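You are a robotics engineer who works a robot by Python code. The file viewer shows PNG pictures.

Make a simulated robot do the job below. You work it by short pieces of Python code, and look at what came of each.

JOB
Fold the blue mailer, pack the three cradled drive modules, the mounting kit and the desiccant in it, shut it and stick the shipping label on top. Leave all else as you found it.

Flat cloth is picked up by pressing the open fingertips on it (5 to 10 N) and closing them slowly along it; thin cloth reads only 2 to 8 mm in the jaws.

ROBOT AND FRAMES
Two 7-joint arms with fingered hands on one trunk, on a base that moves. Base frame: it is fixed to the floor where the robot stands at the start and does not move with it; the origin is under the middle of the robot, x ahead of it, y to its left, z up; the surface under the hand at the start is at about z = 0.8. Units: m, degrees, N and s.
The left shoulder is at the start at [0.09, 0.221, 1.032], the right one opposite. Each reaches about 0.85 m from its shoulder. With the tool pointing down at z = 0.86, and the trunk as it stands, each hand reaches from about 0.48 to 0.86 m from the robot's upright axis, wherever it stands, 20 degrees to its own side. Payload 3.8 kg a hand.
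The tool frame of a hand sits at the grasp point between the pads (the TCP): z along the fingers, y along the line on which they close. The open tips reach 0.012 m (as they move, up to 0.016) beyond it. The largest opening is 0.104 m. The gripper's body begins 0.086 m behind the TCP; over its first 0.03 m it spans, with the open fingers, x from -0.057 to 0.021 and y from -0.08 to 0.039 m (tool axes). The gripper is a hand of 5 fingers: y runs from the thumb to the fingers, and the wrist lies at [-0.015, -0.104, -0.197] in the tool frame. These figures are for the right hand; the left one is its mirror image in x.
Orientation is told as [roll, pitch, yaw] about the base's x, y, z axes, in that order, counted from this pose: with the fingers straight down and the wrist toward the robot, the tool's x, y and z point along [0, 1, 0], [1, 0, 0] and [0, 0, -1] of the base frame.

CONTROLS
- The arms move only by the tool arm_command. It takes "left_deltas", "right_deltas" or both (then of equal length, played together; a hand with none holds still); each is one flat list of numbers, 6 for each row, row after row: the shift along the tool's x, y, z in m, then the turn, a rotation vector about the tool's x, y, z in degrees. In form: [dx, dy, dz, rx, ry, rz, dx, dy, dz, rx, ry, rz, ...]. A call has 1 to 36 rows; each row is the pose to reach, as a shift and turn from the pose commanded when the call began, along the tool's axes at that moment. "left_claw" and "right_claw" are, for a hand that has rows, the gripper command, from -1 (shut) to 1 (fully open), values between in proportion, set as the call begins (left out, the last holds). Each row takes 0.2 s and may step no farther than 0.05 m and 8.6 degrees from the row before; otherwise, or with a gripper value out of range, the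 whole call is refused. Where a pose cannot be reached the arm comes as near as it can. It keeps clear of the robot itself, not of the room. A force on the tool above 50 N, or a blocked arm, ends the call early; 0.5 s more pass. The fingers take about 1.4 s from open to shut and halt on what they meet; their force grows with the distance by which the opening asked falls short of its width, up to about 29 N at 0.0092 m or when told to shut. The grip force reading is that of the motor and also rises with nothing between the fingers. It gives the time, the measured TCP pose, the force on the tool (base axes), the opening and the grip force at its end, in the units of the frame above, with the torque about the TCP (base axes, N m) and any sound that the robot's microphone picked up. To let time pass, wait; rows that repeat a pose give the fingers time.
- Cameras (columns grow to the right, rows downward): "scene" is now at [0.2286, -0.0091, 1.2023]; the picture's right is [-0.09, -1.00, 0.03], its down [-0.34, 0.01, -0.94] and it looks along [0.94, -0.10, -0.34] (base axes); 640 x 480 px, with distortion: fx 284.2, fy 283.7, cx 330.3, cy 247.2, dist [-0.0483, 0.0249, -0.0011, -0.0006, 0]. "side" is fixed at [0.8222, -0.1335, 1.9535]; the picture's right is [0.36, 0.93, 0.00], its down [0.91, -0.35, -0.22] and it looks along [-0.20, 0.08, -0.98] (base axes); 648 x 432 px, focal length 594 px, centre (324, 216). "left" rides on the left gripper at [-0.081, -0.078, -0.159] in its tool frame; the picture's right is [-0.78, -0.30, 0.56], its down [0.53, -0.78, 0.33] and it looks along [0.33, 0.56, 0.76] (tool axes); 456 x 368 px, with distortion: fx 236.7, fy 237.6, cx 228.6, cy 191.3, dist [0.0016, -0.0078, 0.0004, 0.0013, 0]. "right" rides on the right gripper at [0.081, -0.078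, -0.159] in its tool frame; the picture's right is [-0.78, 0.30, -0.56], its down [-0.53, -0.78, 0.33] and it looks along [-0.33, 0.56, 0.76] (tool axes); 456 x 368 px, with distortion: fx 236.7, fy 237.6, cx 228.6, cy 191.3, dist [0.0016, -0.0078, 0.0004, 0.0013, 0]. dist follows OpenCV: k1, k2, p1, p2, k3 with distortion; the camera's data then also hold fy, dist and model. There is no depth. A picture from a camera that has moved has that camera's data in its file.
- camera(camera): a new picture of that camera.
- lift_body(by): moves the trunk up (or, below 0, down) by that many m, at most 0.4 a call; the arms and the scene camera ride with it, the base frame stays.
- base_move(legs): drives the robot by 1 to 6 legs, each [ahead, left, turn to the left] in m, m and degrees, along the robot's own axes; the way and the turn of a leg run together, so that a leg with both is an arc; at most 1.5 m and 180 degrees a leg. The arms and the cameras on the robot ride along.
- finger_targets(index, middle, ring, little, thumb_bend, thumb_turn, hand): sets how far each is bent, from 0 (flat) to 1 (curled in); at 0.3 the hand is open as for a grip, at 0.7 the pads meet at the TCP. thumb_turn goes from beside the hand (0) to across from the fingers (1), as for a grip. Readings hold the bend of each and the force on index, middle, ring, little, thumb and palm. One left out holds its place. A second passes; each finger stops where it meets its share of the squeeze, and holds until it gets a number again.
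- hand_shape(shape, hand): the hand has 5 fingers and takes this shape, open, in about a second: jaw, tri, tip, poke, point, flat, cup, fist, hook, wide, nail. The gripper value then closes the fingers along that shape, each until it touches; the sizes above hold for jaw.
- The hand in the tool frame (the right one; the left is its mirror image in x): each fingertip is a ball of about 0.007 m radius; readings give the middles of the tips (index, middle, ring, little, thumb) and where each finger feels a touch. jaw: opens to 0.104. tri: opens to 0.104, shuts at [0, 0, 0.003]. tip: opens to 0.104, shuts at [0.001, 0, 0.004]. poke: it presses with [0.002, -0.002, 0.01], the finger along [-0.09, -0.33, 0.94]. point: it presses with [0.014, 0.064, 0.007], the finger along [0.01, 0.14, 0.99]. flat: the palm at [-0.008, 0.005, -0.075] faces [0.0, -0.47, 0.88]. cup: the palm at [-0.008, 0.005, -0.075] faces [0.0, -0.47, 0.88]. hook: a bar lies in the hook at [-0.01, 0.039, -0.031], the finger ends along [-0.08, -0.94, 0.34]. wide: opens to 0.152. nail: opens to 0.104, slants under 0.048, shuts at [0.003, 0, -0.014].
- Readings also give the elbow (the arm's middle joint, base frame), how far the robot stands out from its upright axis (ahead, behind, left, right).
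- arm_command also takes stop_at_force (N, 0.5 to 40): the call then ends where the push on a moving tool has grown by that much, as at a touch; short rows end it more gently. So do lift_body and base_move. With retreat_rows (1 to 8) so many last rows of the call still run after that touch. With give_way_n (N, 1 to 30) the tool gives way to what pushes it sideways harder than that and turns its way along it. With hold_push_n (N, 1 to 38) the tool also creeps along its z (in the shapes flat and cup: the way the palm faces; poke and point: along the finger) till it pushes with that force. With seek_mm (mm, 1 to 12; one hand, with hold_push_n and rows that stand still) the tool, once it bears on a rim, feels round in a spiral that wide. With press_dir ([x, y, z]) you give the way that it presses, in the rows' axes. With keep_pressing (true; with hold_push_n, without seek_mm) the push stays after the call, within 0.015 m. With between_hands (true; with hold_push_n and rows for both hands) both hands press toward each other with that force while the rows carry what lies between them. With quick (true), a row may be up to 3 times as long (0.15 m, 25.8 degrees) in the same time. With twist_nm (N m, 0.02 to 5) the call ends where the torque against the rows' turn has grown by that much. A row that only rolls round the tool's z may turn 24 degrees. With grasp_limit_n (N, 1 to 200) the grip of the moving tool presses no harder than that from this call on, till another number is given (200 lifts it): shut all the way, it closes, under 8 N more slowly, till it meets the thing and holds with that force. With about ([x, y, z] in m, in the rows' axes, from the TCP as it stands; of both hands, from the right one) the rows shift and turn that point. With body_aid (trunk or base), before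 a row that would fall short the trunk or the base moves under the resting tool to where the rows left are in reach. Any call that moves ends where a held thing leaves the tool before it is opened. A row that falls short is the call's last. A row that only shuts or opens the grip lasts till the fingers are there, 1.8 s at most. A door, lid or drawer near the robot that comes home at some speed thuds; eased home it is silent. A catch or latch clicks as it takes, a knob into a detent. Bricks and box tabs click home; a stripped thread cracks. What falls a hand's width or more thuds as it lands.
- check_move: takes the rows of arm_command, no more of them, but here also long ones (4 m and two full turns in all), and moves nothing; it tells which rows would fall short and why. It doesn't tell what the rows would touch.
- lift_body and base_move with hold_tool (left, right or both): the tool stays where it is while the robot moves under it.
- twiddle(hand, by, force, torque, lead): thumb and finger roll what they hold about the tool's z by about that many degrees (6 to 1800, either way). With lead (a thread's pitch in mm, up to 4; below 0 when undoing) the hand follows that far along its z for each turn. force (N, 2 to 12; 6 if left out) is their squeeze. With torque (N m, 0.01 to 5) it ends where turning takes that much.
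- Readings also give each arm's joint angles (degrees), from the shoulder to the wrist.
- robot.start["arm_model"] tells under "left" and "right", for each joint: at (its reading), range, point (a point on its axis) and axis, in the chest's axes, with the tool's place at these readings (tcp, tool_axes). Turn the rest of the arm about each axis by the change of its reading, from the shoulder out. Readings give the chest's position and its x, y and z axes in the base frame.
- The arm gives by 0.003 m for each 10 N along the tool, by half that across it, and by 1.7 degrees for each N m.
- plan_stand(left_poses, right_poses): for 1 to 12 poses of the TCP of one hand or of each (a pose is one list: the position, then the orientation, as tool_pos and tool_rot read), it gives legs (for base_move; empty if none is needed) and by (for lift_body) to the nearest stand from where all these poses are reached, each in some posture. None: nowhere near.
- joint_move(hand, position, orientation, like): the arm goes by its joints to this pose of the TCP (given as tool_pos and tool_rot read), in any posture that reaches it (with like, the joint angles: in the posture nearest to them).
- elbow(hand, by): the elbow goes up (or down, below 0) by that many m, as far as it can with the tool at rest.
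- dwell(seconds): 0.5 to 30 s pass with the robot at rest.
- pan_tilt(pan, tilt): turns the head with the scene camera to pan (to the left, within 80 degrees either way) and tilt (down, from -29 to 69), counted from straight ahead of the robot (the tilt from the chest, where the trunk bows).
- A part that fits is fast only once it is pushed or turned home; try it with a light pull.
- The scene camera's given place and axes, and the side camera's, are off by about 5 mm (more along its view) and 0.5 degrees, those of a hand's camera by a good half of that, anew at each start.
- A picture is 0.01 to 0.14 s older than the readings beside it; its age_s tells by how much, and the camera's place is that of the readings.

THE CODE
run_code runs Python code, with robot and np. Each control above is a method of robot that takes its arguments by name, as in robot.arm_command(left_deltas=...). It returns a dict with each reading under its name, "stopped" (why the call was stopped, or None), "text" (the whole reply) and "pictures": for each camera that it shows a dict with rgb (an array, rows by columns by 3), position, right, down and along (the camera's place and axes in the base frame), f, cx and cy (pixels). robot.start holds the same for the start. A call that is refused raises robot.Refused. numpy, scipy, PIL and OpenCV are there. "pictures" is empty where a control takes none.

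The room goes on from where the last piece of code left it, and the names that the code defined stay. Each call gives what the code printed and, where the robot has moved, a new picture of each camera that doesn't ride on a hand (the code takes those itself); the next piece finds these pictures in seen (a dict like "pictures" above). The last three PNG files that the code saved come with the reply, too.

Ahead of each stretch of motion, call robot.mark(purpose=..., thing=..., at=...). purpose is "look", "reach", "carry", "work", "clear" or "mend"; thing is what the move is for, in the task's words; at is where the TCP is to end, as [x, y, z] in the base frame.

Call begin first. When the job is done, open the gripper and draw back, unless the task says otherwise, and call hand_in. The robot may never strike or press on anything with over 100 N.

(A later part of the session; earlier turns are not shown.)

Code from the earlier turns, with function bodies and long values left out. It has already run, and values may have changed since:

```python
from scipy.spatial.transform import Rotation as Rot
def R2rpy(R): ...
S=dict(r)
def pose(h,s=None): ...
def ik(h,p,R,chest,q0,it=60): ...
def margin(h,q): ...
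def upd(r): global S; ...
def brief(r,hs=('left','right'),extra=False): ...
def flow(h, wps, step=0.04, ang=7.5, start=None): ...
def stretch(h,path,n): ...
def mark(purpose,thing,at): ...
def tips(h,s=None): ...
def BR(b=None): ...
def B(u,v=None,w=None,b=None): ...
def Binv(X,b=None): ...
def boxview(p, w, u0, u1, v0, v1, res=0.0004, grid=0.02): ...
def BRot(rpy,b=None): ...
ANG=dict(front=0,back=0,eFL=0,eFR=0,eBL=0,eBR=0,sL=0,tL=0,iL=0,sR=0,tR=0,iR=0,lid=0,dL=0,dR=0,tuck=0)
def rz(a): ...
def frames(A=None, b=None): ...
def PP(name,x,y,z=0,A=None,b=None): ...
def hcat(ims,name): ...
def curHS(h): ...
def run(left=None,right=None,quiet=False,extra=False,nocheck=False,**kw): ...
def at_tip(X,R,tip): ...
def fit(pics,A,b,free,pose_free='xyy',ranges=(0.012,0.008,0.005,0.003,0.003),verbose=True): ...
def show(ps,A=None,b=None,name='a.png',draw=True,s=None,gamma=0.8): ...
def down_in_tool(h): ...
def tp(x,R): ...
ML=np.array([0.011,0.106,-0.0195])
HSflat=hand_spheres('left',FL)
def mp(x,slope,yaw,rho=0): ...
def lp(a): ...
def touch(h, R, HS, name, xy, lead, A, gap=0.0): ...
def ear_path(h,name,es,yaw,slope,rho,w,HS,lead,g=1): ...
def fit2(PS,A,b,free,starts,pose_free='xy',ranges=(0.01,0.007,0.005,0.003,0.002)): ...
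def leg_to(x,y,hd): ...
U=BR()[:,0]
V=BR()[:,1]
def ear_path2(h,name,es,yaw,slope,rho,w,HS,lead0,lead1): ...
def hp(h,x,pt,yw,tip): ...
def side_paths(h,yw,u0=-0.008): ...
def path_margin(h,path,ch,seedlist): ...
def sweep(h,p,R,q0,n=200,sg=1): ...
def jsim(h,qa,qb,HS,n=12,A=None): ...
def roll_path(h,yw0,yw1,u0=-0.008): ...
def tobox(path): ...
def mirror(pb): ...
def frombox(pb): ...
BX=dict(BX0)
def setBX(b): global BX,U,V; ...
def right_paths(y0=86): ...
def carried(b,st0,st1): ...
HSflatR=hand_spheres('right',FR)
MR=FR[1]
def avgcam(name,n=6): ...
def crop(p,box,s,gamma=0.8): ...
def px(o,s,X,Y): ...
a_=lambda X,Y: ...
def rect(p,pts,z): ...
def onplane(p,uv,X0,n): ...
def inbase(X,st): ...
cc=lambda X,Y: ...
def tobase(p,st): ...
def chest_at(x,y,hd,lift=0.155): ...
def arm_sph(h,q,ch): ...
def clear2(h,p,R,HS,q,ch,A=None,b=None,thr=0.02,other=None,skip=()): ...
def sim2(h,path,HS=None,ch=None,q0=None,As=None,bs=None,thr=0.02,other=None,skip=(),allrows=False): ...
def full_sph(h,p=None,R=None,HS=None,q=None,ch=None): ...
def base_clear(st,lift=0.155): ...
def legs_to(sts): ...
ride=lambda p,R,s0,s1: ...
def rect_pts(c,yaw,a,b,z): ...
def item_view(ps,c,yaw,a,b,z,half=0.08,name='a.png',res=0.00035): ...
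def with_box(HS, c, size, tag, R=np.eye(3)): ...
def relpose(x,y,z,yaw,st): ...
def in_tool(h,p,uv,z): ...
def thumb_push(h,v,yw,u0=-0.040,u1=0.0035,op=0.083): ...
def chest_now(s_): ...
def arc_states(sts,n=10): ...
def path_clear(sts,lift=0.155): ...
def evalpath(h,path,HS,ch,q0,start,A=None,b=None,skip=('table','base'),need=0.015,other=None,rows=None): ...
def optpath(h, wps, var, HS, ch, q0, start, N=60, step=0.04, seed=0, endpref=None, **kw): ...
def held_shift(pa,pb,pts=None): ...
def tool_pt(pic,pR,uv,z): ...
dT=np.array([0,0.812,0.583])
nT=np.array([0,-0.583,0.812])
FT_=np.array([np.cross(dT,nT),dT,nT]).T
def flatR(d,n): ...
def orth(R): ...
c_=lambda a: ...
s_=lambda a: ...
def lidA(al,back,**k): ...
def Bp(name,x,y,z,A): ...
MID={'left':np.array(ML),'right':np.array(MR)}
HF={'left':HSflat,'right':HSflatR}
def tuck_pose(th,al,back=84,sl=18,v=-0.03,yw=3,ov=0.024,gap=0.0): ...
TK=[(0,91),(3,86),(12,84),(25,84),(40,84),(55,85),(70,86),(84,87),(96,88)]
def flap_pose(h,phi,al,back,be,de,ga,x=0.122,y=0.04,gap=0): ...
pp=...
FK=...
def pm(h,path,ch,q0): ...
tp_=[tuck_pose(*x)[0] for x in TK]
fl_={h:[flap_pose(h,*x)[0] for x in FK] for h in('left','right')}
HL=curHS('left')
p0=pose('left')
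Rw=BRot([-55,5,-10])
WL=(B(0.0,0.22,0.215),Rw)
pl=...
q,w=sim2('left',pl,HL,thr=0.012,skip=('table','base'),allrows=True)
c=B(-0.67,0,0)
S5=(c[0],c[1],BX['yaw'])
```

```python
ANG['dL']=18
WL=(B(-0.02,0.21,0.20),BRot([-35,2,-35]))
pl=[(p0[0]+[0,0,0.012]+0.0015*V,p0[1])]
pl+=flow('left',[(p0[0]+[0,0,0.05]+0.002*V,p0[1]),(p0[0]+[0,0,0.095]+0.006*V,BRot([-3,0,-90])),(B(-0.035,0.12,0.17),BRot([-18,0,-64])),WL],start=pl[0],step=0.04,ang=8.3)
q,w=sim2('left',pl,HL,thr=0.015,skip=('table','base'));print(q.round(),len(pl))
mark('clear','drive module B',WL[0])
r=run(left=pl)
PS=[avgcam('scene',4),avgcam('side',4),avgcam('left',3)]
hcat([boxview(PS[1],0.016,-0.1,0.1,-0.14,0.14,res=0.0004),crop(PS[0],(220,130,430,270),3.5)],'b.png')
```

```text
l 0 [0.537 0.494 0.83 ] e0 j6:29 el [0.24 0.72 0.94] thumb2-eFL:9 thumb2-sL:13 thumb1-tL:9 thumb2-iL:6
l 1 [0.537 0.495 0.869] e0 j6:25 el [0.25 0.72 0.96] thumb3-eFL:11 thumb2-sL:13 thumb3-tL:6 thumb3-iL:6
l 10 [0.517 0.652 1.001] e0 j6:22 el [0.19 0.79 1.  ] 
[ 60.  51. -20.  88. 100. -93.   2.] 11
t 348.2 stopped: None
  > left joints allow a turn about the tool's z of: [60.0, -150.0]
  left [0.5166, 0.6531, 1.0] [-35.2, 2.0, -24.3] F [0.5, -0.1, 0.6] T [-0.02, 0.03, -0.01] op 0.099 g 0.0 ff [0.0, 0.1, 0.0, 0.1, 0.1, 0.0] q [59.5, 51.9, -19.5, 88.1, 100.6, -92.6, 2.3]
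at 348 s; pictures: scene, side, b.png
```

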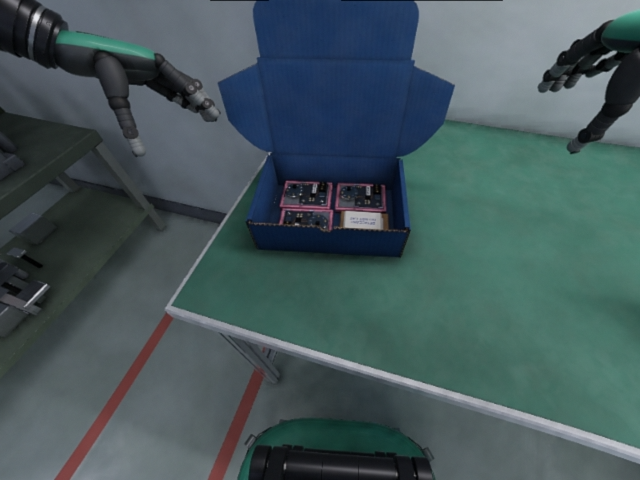

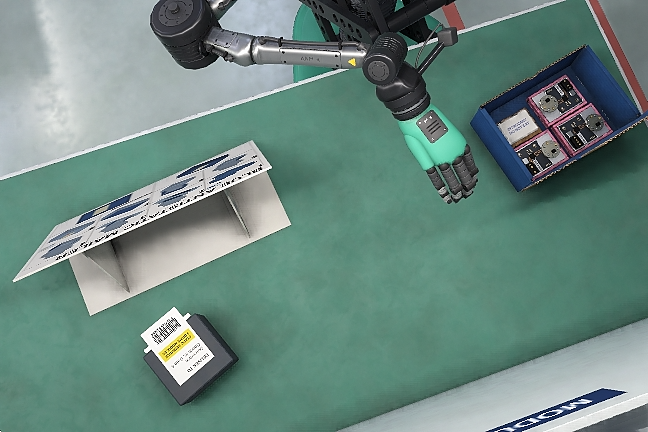

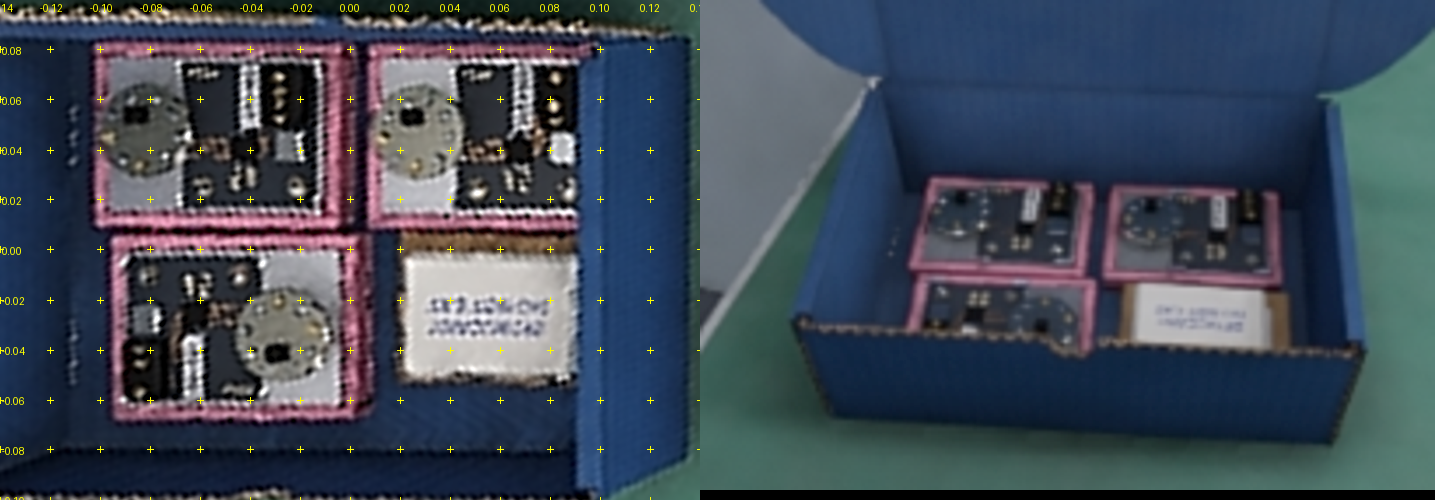

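```python
st4=list(S['robot x, y, heading']);S5=(-0.078,0.328,10.4)
mark('reach','lid flaps of the mailer',ride(*pose('right'),st4,S5)[0])
r=upd(robot.base_move(legs=legs_to([S5])));print(S['robot x, y, heading'])
r=upd(robot.pan_tilt(pan=0,tilt=22))
for h in('right','left'):
    r=upd(robot.finger_targets(index=0,middle=0,ring=0,little=0,thumb_bend=0.3,thumb_turn=0.05,hand=h))
brief(r,extra=True)
PS=[avgcam('scene',5),avgcam('side',5),avgcam('left',3),avgcam('right',3)]
A_,b_=fit(PS,ANG,BX,['back','lid','dL','dR','tuck','front'],'xy')
show(PS,A_,b_)
```

```text
[-0.0839, 0.3253, 10.7]
t 353.9 stopped: None
  left [0.3861, 0.6638, 0.9984] [-35.0, 2.0, -25.0] F [0.0, 0.4, 0.3] T [0.0, 0.02, -0.01] op 0.1327 g 0.0 ff [0.0, 0.0, 0.1, 0.0, 0.0, 0.1] q [59.4, 51.9, -19.5, 88.3, 100.6, -92.7, 2.3]
    bend [0.13, 0.04, 0.0, 0.1, 0.32, 0.63] tips [[-0.0095, 0.0812, -0.0087], [0.0106, 0.1026, -0.0157], [0.0333, 0.0974, -0.0243], [0.0516, 0.0696, -0.0293], [-0.0572, -0.059, -0.0121]]
  right [0.4969, 0.1628, 1.0257] [0.3, -16.3, 18.1] F [-0.1, -0.8, -0.4] T [-0.01, 0.01, 0.0] op 0.1519 g 0.0 ff [0.0, 0.1, 0.0, 0.1, 0.1, 0.0] q [78.7, 79.2, -50.8, 124.9, 63.8, -63.7, 40.8]
    bend [0.0, 0.0, 0.0, 0.0, 0.34, 0.19] tips [[0.0126, 0.0975, -0.0251], [-0.0111, 0.1056, -0.019], [-0.0325, 0.0983, -0.0238], [-0.0541, 0.0764, -0.0364], [0.1003, -0.0415, -0.0548]]
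c [0.5756 0.4492 0.801 ] yaw 10.16 tilt [0. 0. 0.] {'back': 84.0, 'lid': 2.3, 'dL': 15.3, 'dR': 5.2, 'tuck': 4.0, 'front': 85.6} n [478, 470, 371, 155] med 0.51
at 354 s; pictures: scene, side
```

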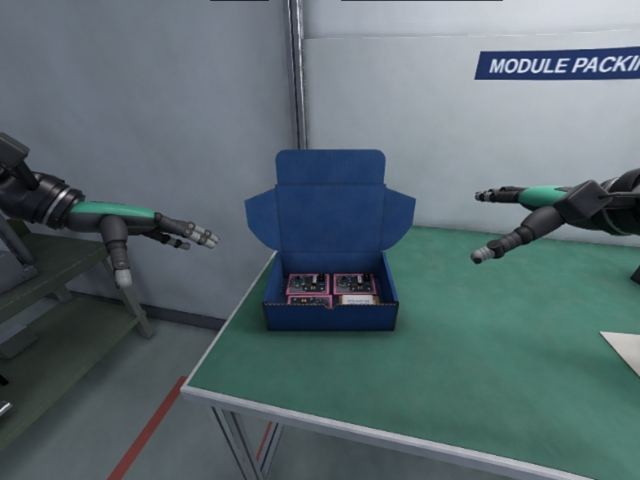

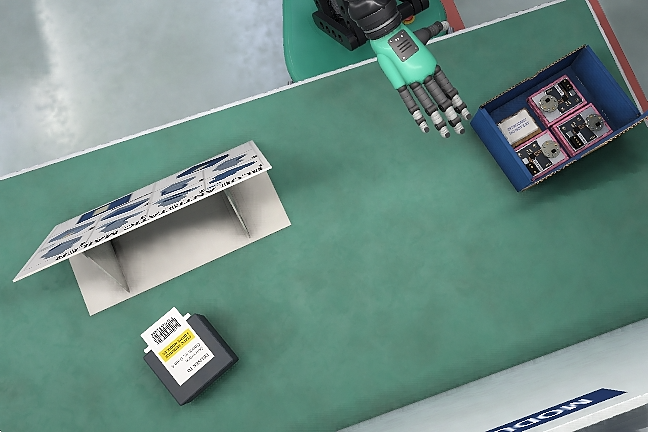

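```python
setBX(b_);ANG.update({'back':84,'lid':2.5,'dL':15,'dR':5,'tuck':2,'front':86})
show(PS[:2],ANG,BX,name='f.png')
TK=[(2,93.5),(4,87),(13,84),(25,84),(40,84),(55,85),(70,86),(84,87),(96,88)]
pp=[tuck_pose(*x) for x in TK];H0=tuck_pose(2,93.5,gap=0.012)[0]
pr=flow('right',[(H0[0]-0.075*U-0.11*V+[0,0,0.02],H0[1]),(H0[0]-0.02*U-0.02*V+[0,0,0.012],H0[1]),H0])
q,w=sim2('right',pr,HSflatR,thr=0.02);print(len(pr))
q,_=sim2('right',[x[0] for x in pp],HSflatR,q0=q,As=[x[1] for x in pp],thr=0.015,allrows=True);print(q.round())
FL0=flap_pose('left',15,93.5,84,15,0,17,gap=0.03)[0];WL=(FL0[0]-0.02*U+0.02*V,FL0[1])
pl=flow('left',[WL]);q,w=sim2('left',pl,HSflat,thr=0.02);print(len(pl),q.round())
```

```text
r 6 [0.596 0.402 1.09 ] e0 j6:33 el [0.32 0.08 1.1 ] middle3-tuck:18
r 7 [0.617 0.433 1.076] e0 j6:37 el [0.32 0.12 1.1 ] ring2-tuck:11
8
r 0 [0.613 0.433 1.065] e0 j6:37 el [0.32 0.11 1.1 ] middle2-tuck:-1
r 1 [0.584 0.427 1.064] e0 j6:33 el [0.32 0.1  1.09] middle2-tuck:-1
r 2 [0.562 0.423 1.06 ] e0 j6:30 el [0.32 0.08 1.09] middle2-tuck:-1
r 3 [0.548 0.421 1.054] e0 j6:29 el [0.31 0.08 1.08] middle2-tuck:-1
r 4 [0.534 0.418 1.043] e0 j6:28 el [0.31 0.07 1.08] middle2-tuck:-1
r 5 [0.527 0.417 1.029] e0 j6:28 el [0.31 0.06 1.07] middle2-tuck:-1
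r 6 [0.523 0.416 1.014] e0 j6:28 el [0.31 0.06 1.06] ring3-tuck:0
r 7 [0.523 0.416 1.004] e0 j6:29 el [0.31 0.06 1.06] middle3-tuck:0
r 8 [0.525 0.417 0.995] e0 j6:30 el [0.31 0.06 1.05] middle3-tuck:0
[ 89.  28. -68. 104.  32. -85.  64.]
l 10 [0.556 0.627 1.033] e0 j4:51 el [0.07 0.77 0.94] 
11 [ 49.  41. -19.  93.  75. -44.  72.]
at 354 s; pictures: f.png
```

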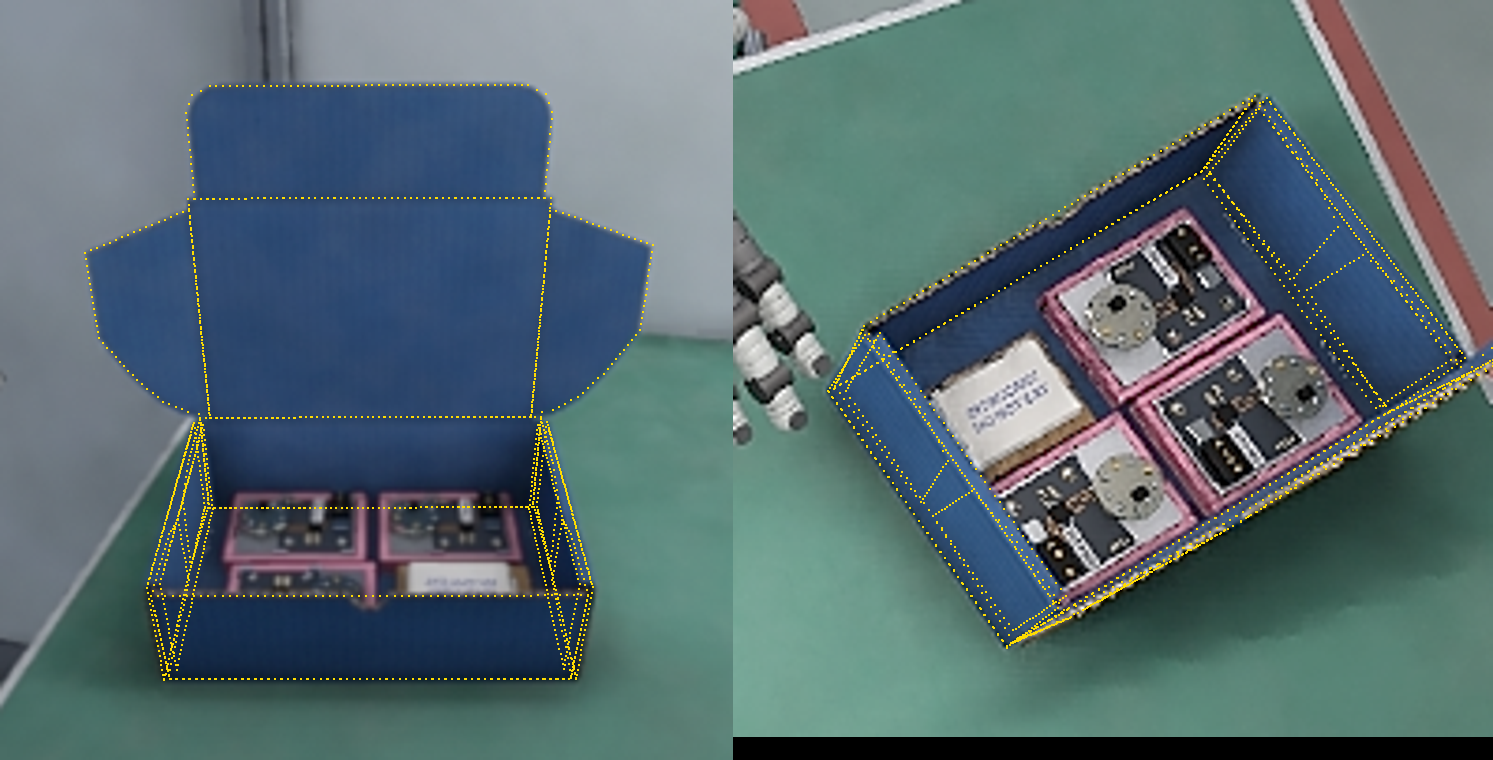

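```python
mark('reach','tuck flap of the mailer',H0[0])
r=run(left=pl,right=pr,extra=True)
PS=[avgcam('scene',3),avgcam('side',3),avgcam('left',3),avgcam('right',3)]
print([Binv(x).round(4).tolist() for x in tips('right')],Bp('tuck',0.071,-0.03,0,ANG))
hcat([crop(PS[2],(0,0,456,368),1.7),crop(PS[3],(0,0,456,368),1.7)],'c.png')
show(PS[2:],ANG,BX,name='f.png')
```

```text
t 356.7 stopped: None
  > left joints allow a turn about the tool's z of: [110.0, -110.0]
  > right joints allow a turn about the tool's z of: [70.0, -80.0]
  left [0.5567, 0.6281, 1.0343] [-81.3, 12.3, 29.7] F [0.5, 0.5, 0.0] T [-0.01, 0.01, 0.02] op 0.1517 g 0.1 ff [0.0, 0.1, 0.1, 0.0, 0.1, 0.0] q [49.1, 40.3, -18.1, 92.4, 74.7, -44.7, 71.6]
    bend [0.0, 0.0, 0.0, 0.0, 0.29, 0.06] tips [[-0.012, 0.0958, -0.0236], [0.0109, 0.106, -0.0187], [0.0333, 0.0974, -0.0243], [0.054, 0.0786, -0.0393], [-0.1079, -0.0323, -0.0732]]
  right [0.6154, 0.4328, 1.076] [-0.1, -17.6, 13.3] F [0.8, 0.5, -0.3] T [-0.01, -0.02, 0.0] op 0.1526 g 0.2 ff [0.0, 0.0, 0.1, 0.1, 0.1, 0.0] q [99.2, 16.6, -64.7, 75.1, 39.2, -77.5, 49.1]
    bend [0.0, 0.0, 0.0, 0.0, 0.28, 0.06] tips [[0.012, 0.0976, -0.0254], [-0.0111, 0.1056, -0.019], [-0.0325, 0.0983, -0.0238], [-0.0537, 0.0778, -0.0391], [0.1075, -0.0321, -0.0736]]
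[[0.1209, -0.0065, 0.3287], [0.1317, -0.0291, 0.3251], [0.1245, -0.0509, 0.3275], [0.1015, -0.0733, 0.3359], [-0.0223, 0.0814, 0.3353]] [ 0.1043 -0.03    0.3137]
at 357 s; pictures: scene, side, c.png, f.png
```

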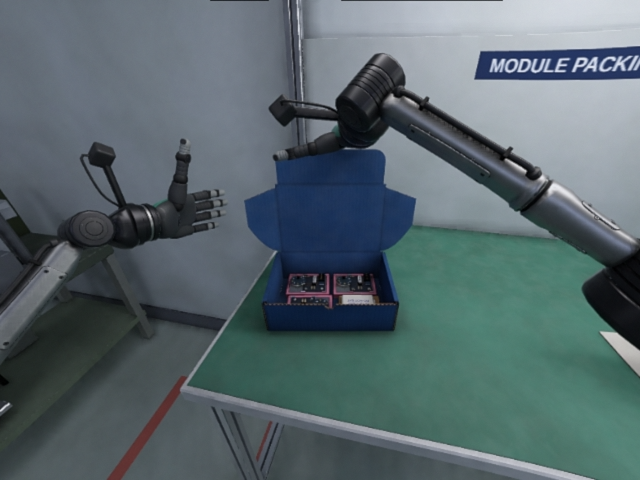

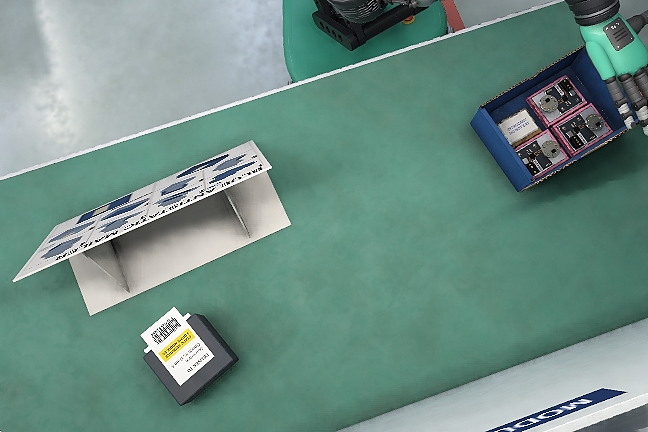

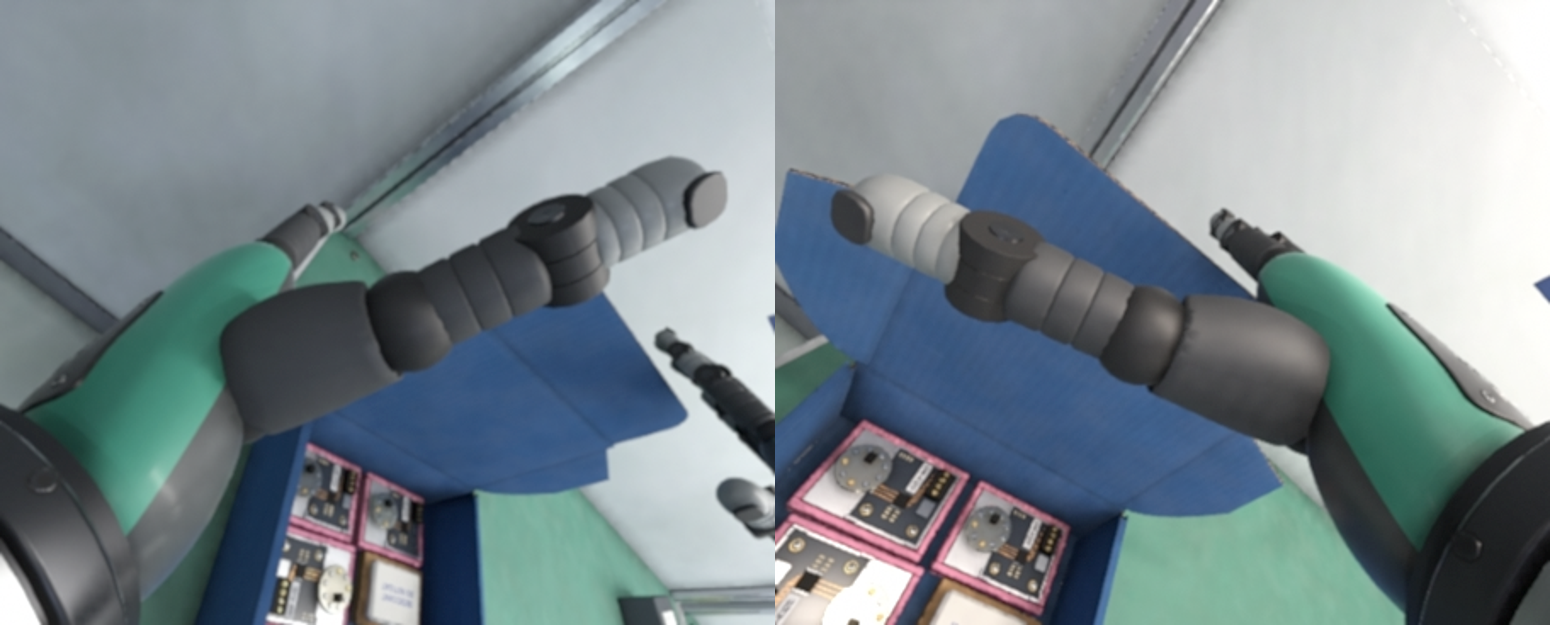

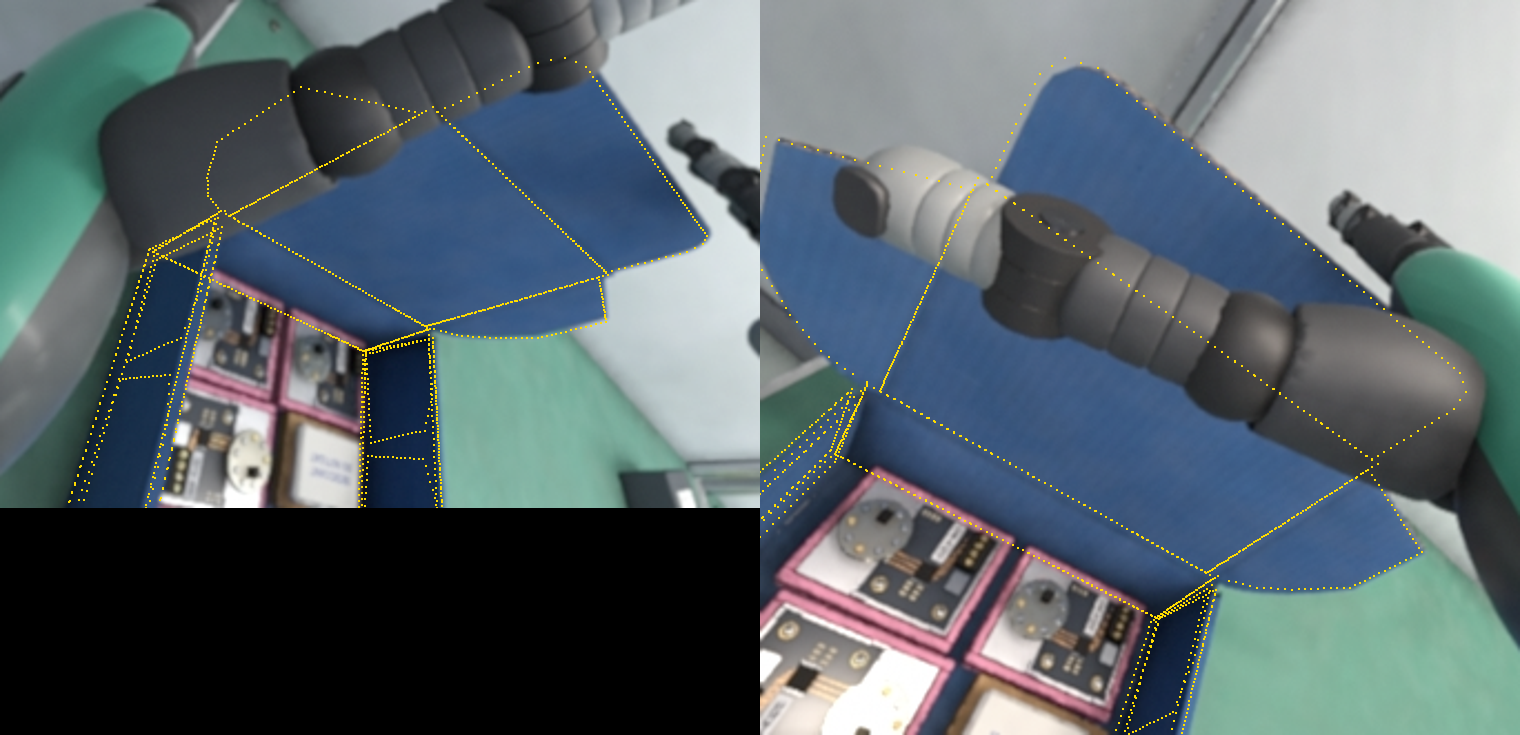

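```python
mark('work','tuck flap of the mailer',pp[-1][0][0])
g=tuck_pose(2,92.5,gap=-0.006)[0]
r=run(right=stretch('right',[g],2),stop_at_force=2)
print(S['right_finger forces'],S['right_touch'],Binv(tips('right')[1]),Binv(pp[0][0][0]+pp[0][0][1]@MID['right']))
```

```text
t 358.3 stopped: stopped in row 2 (right hand): the force on the tool changed by as much as was asked; the commanded pose now lies on the row's line, as far along as the tool got
  > right joints allow a turn about the tool's z of: [70.0, -90.0]
  > stopped in row 2 (right hand): the force on the tool changed by as much as was asked; the commanded pose now lies on the row's line, as far along as the tool got
  right [0.6091, 0.4319, 1.0613] [0.0, -17.9, 13.3] F [1.7, 0.6, 3.5] T [-0.03, -0.21, -0.02] op 0.1526 g 1.7 ff [0.1, 0.7, 2.0, 0.1, 0.0, 0.1] q [97.4, 18.2, -65.1, 78.8, 38.0, -77.8, 50.9]
[0.1, 0.7, 2.0, 0.1, 0.0, 0.1] [None, [-0.0104, 0.086, -0.0277], [-0.0315, 0.0849, -0.0291], None, None] [ 0.126  -0.0288  0.313 ] [ 0.1297 -0.0287  0.3144]
at 358 s; pictures: scene, side
```

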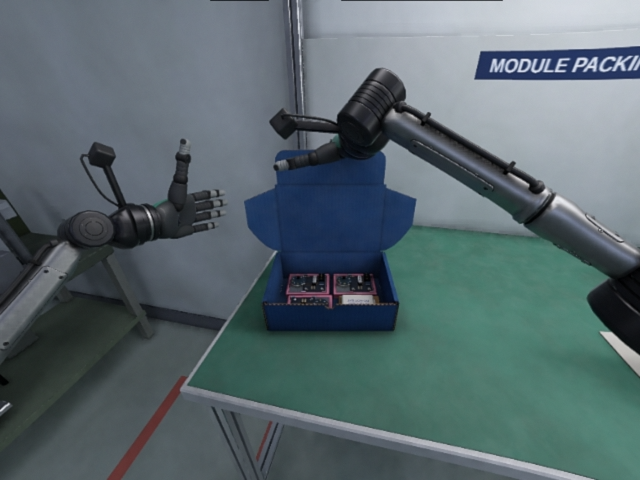

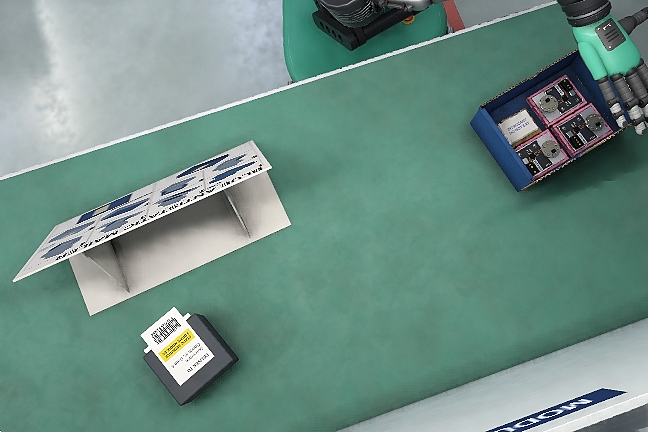

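```python
ks=[(3,90),(4,87),(8,85),(14,84),(20,84),(26,84),(32,84)]
pa=[tuck_pose(*x,gap=-0.003)[0] for x in ks]
r=run(right=pa);print(S['right_finger forces'],S['right_touch'])
PS=[avgcam('scene',3),avgcam('side',3),avgcam('left',3),avgcam('right',3)]
A_,b_=fit(PS,lidA(84,84,tuck=28),BX,['back','lid','dL','dR','tuck'],'xy')
show(PS[2:],A_,b_,name='f.png')
```

```text
t 360.2 stopped: None
  > right joints allow a turn about the tool's z of: [110.0, -130.0]
  right [0.54, 0.4193, 1.052] [0.1, -18.8, 13.0] F [-0.8, 0.1, 8.1] T [0.18, -0.57, -0.01] op 0.1526 g 4.3 ff [6.5, 0.1, 1.1, 0.1, 0.0, 0.0] q [93.3, 24.8, -64.3, 98.6, 35.5, -86.9, 59.4]
[6.5, 0.1, 1.1, 0.1, 0.0, 0.0] [[0.0115, 0.0835, -0.0306], None, [-0.0322, 0.0816, -0.0316], None, None]
c [0.5758 0.4487 0.801 ] yaw 10.16 tilt [0. 0. 0.] {'back': 86.5, 'lid': 17.2, 'dL': 13.9, 'dR': 0.6, 'tuck': 4.1} n [409, 267, 228, 222] med 0.50
at 360 s; pictures: scene, side, f.png
```

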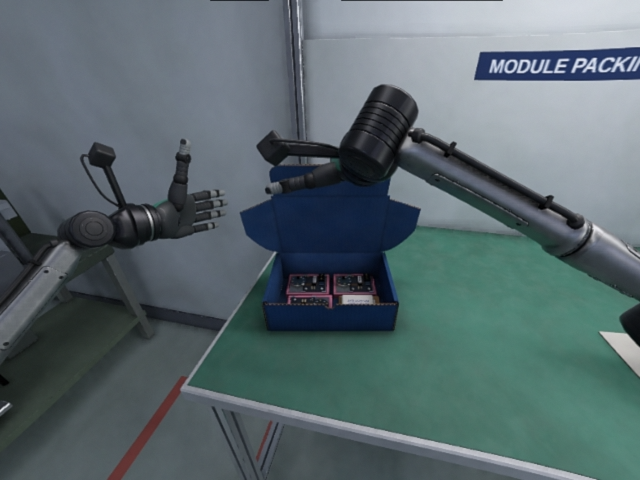

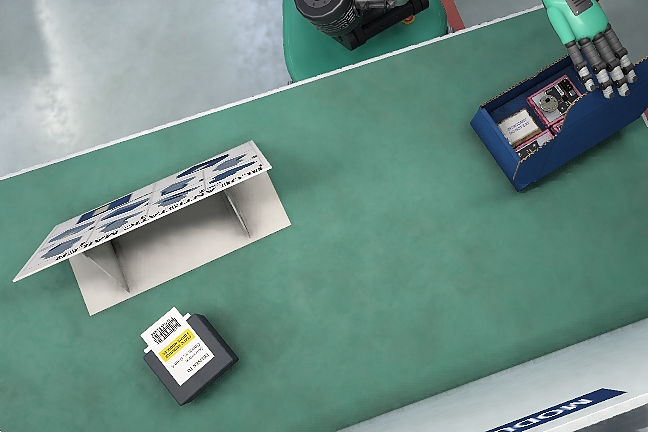

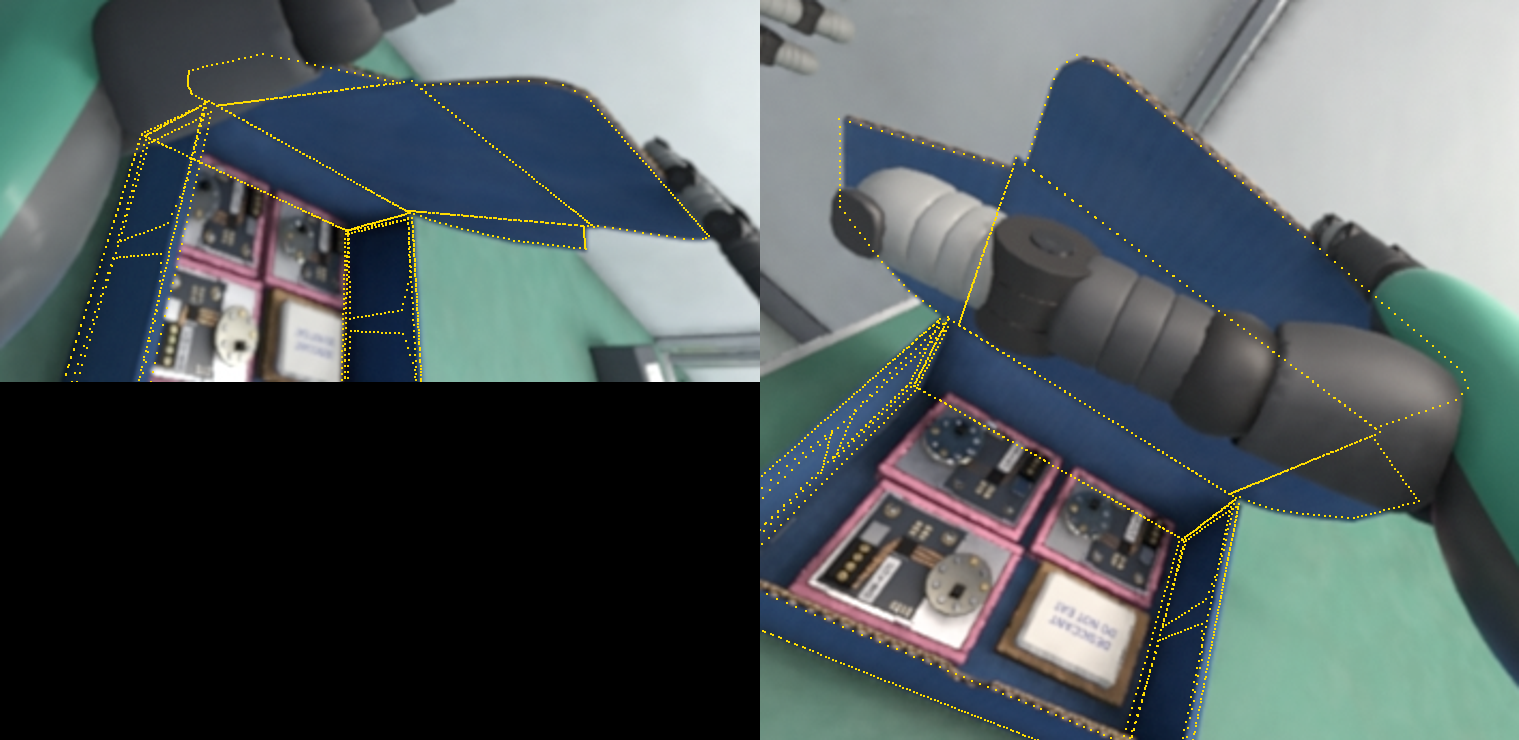

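```python
ks=[(39,84),(45,84.5),(51,85),(57,85),(63,85.5)]
pa=[tuck_pose(*x,gap=-0.003)[0] for x in ks]
r=run(right=pa,stop_at_force=22);print(S['right_finger forces'],S['right_touch'])
PS=[avgcam('scene',3),avgcam('side',3),avgcam('left',3),avgcam('right',3)]
A_,b_=fit(PS,lidA(84,85,tuck=55),BX,['back','lid','dL','dR','tuck'],'xy')
show(PS[2:],A_,b_,name='f.png')
```

```text
t 362.2 stopped: None
  > right joints allow a turn about the tool's z of: [130.0, -150.0]
  right [0.5221, 0.4165, 1.0135] [-0.5, -16.7, 13.0] F [-0.1, 0.0, 2.9] T [-0.17, -0.07, 0.02] op 0.1515 g 1.6 ff [0.4, 0.0, 0.1, 2.2, 0.0, 0.0] q [90.4, 26.7, -66.7, 103.0, 34.7, -87.7, 62.5]
[0.4, 0.0, 0.1, 2.2, 0.0, 0.0] [[0.0108, 0.0428, -0.0601], None, None, [-0.0531, 0.0398, -0.0604], None]
c [0.5747 0.4487 0.801 ] yaw 10.16 tilt [0. 0. 0.] {'back': 86.3, 'lid': 14.9, 'dL': 43.3, 'dR': -12.0, 'tuck': 55.5} n [323, 201, 194, 223] med 0.49
at 362 s; pictures: scene, side, f.png
```

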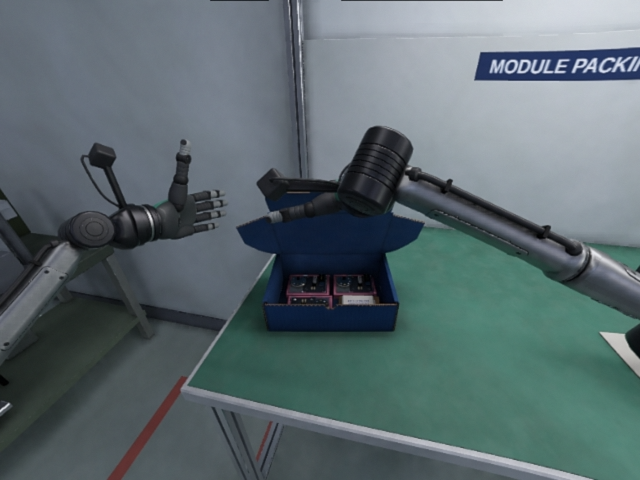

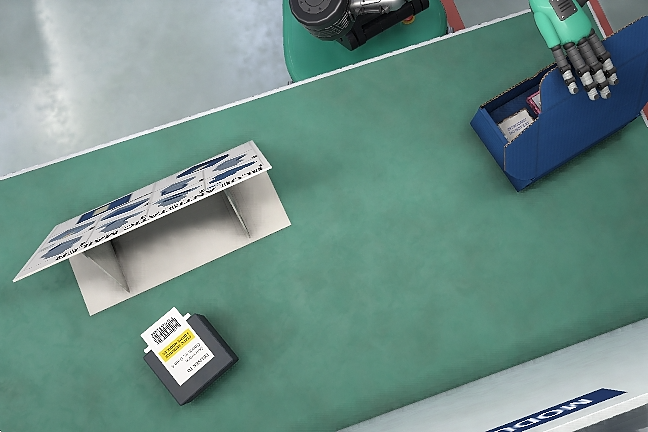

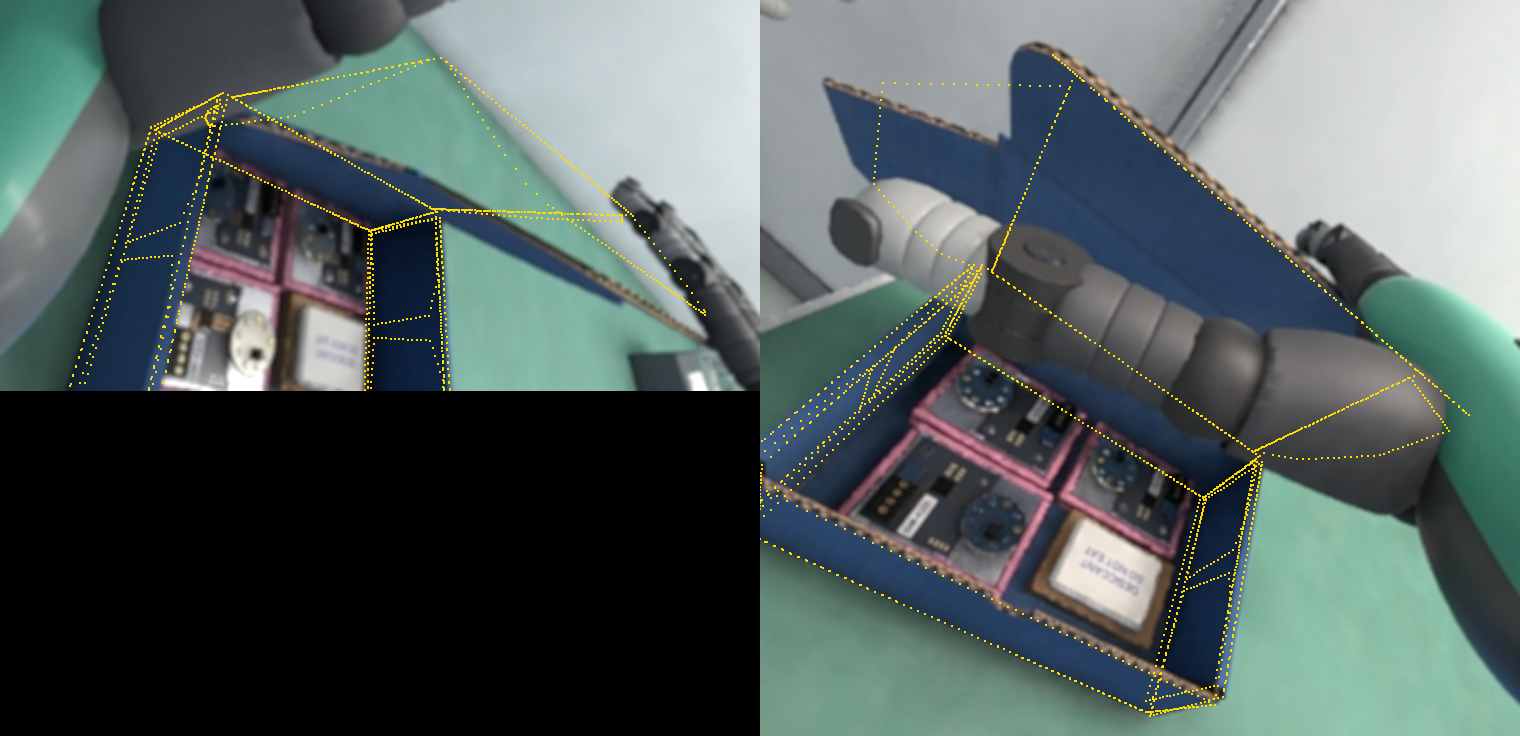

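```python
A_,b_=fit(PS,lidA(58,88,tuck=3),BX,['back','lid','dL','dR','tuck'],'xy')
H1=tuck_pose(3,89,sl=0,gap=0.007,ov=0.026)[0];Hm=tuck_pose(3,76,sl=9,gap=0.002,ov=0.04)[0]
pr=flow('right',[Hm,H1],step=0.025)
q,w=sim2('right',pr,HSflatR,thr=0.0,skip=('tuck','lid'));print(len(pr),q.round())
mark('mend','tuck flap of the mailer',H1[0])
r=run(right=pr)
PS=[avgcam('scene',3),avgcam('side',3),avgcam('left',3),avgcam('right',3)]
A_,b_=fit(PS,lidA(88,84,tuck=3),BX,['back','lid','dL','dR','tuck'],'xy')
show(PS[2:],A_,b_,name='f.png');print(Bp('tuck',0.071,-0.03,0,A_),[Binv(x).round(4).tolist() for x in tips('right')])
```

```text
c [0.5748 0.4488 0.801 ] yaw 10.04 tilt [0. 0. 0.] {'back': 86.8, 'lid': 34.6, 'dL': 8.5, 'dR': -0.0, 'tuck': 0.6} n [345, 251, 292, 208] med 0.69
r 4 [0.614 0.434 1.053] e0 j6:46 el [0.31 0.08 1.07] 
5 [ 91.  24. -70.  92.  17. -69.  65.]
t 363.8 stopped: None
  > right joints allow a turn about the tool's z of: [100.0, -120.0]
  right [0.6138, 0.4351, 1.0528] [0.3, -35.2, 13.2] F [-0.1, 0.1, 0.0] T [-0.01, 0.0, 0.03] op 0.1523 g 0.1 ff [0.0, 0.0, 0.0, 0.1, 0.1, 0.0] q [91.4, 24.3, -69.5, 91.6, 18.0, -69.5, 64.2]
c [0.5755 0.4487 0.801 ] yaw 9.94 tilt [0. 0. 0.] {'back': 86.3, 'lid': 1.0, 'dL': 49.9, 'dR': -0.3, 'tuck': 30.0} n [346, 293, 160, 84] med 0.66
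[ 0.0646 -0.03    0.3063] [[0.0993, -0.0058, 0.3288], [0.1105, -0.0278, 0.3295], [0.1031, -0.0503, 0.3279], [0.0794, -0.0726, 0.327], [-0.0394, 0.0826, 0.2939]]
at 364 s; pictures: scene, side, f.png
```

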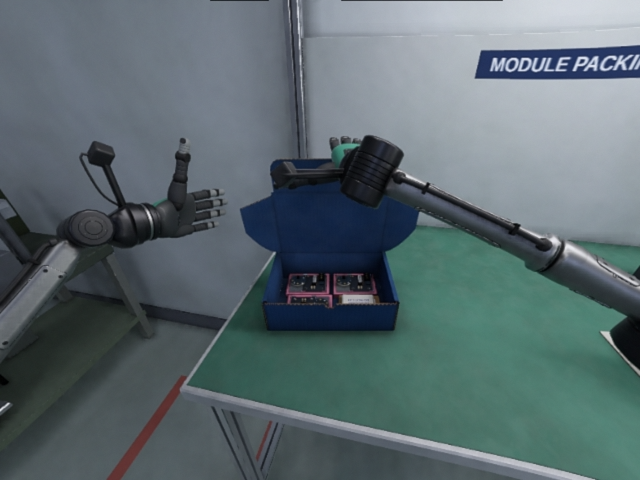

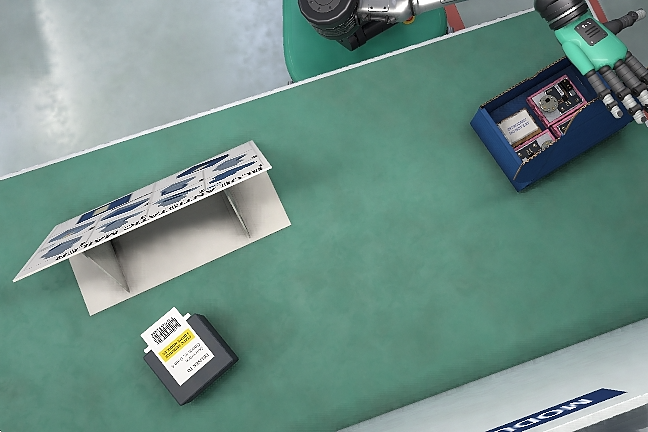

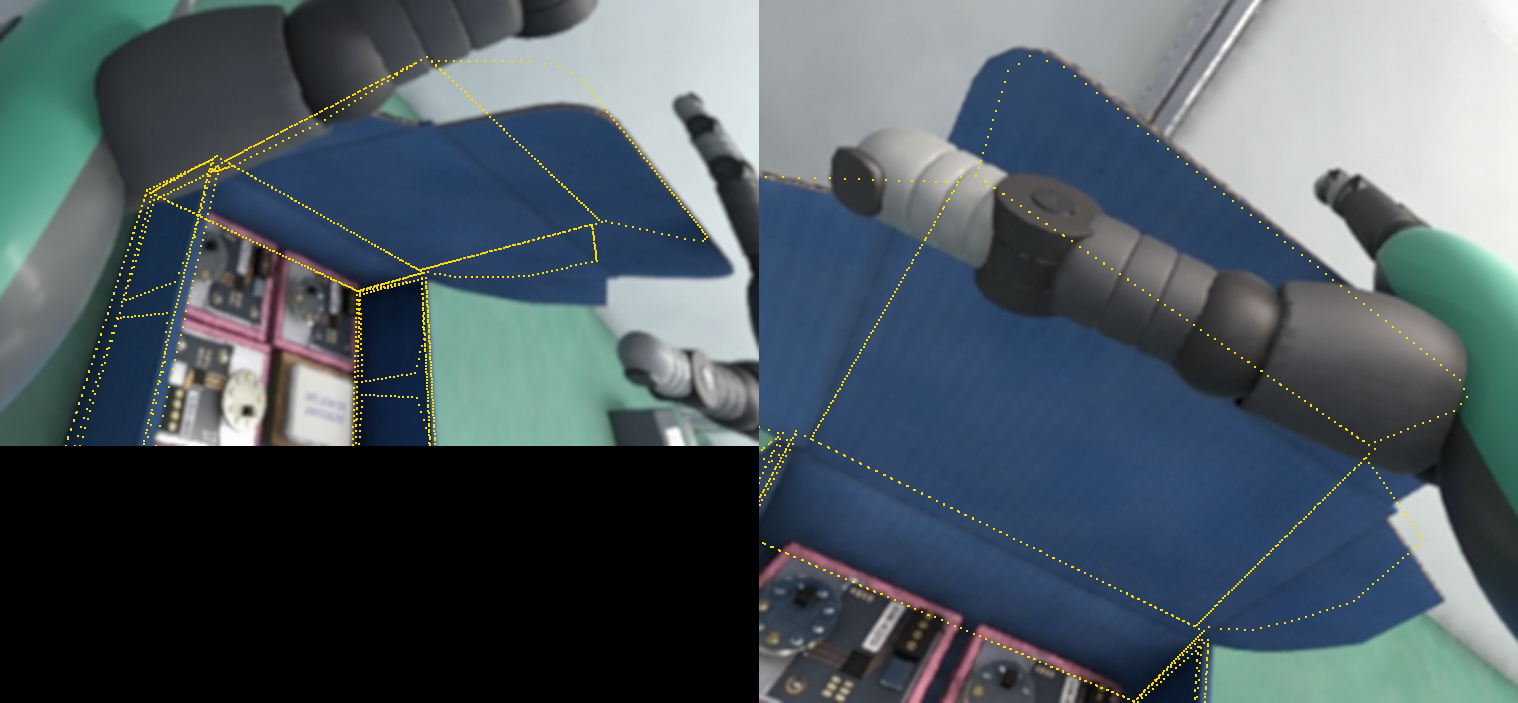

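```python
for al in(82,78):
    A_,b_=fit(PS,{**lidA(al,85,tuck=1),'dL':12,'dR':2},BX,['back','lid','dL','dR','tuck'],'xy',ranges=(0.008,0.005,0.003,0.003))
show(PS[2:],A_,b_,name='f.png');print(Bp('tuck',0.071,-0.03,0,A_),Bp('tuck',0,-0.03,0,A_),Bp('lid',0,-0.03,0,A_))
```

```text
c [0.5754 0.4486 0.801 ] yaw 9.89 tilt [0. 0. 0.] {'back': 86.5, 'lid': 14.4, 'dL': 15.6, 'dR': 4.3, 'tuck': -1.1} n [387, 263, 207, 111] med 0.67
c [0.5754 0.4486 0.801 ] yaw 9.89 tilt [0. 0. 0.] {'back': 86.5, 'lid': 14.5, 'dL': 15.1, 'dR': 4.6, 'tuck': -1.6} n [387, 262, 209, 115] med 0.70
[ 0.046  -0.03    0.3104] [ 0.0576 -0.03    0.2403] [ 0.0889 -0.03    0.0794]
at 364 s; pictures: f.png
```

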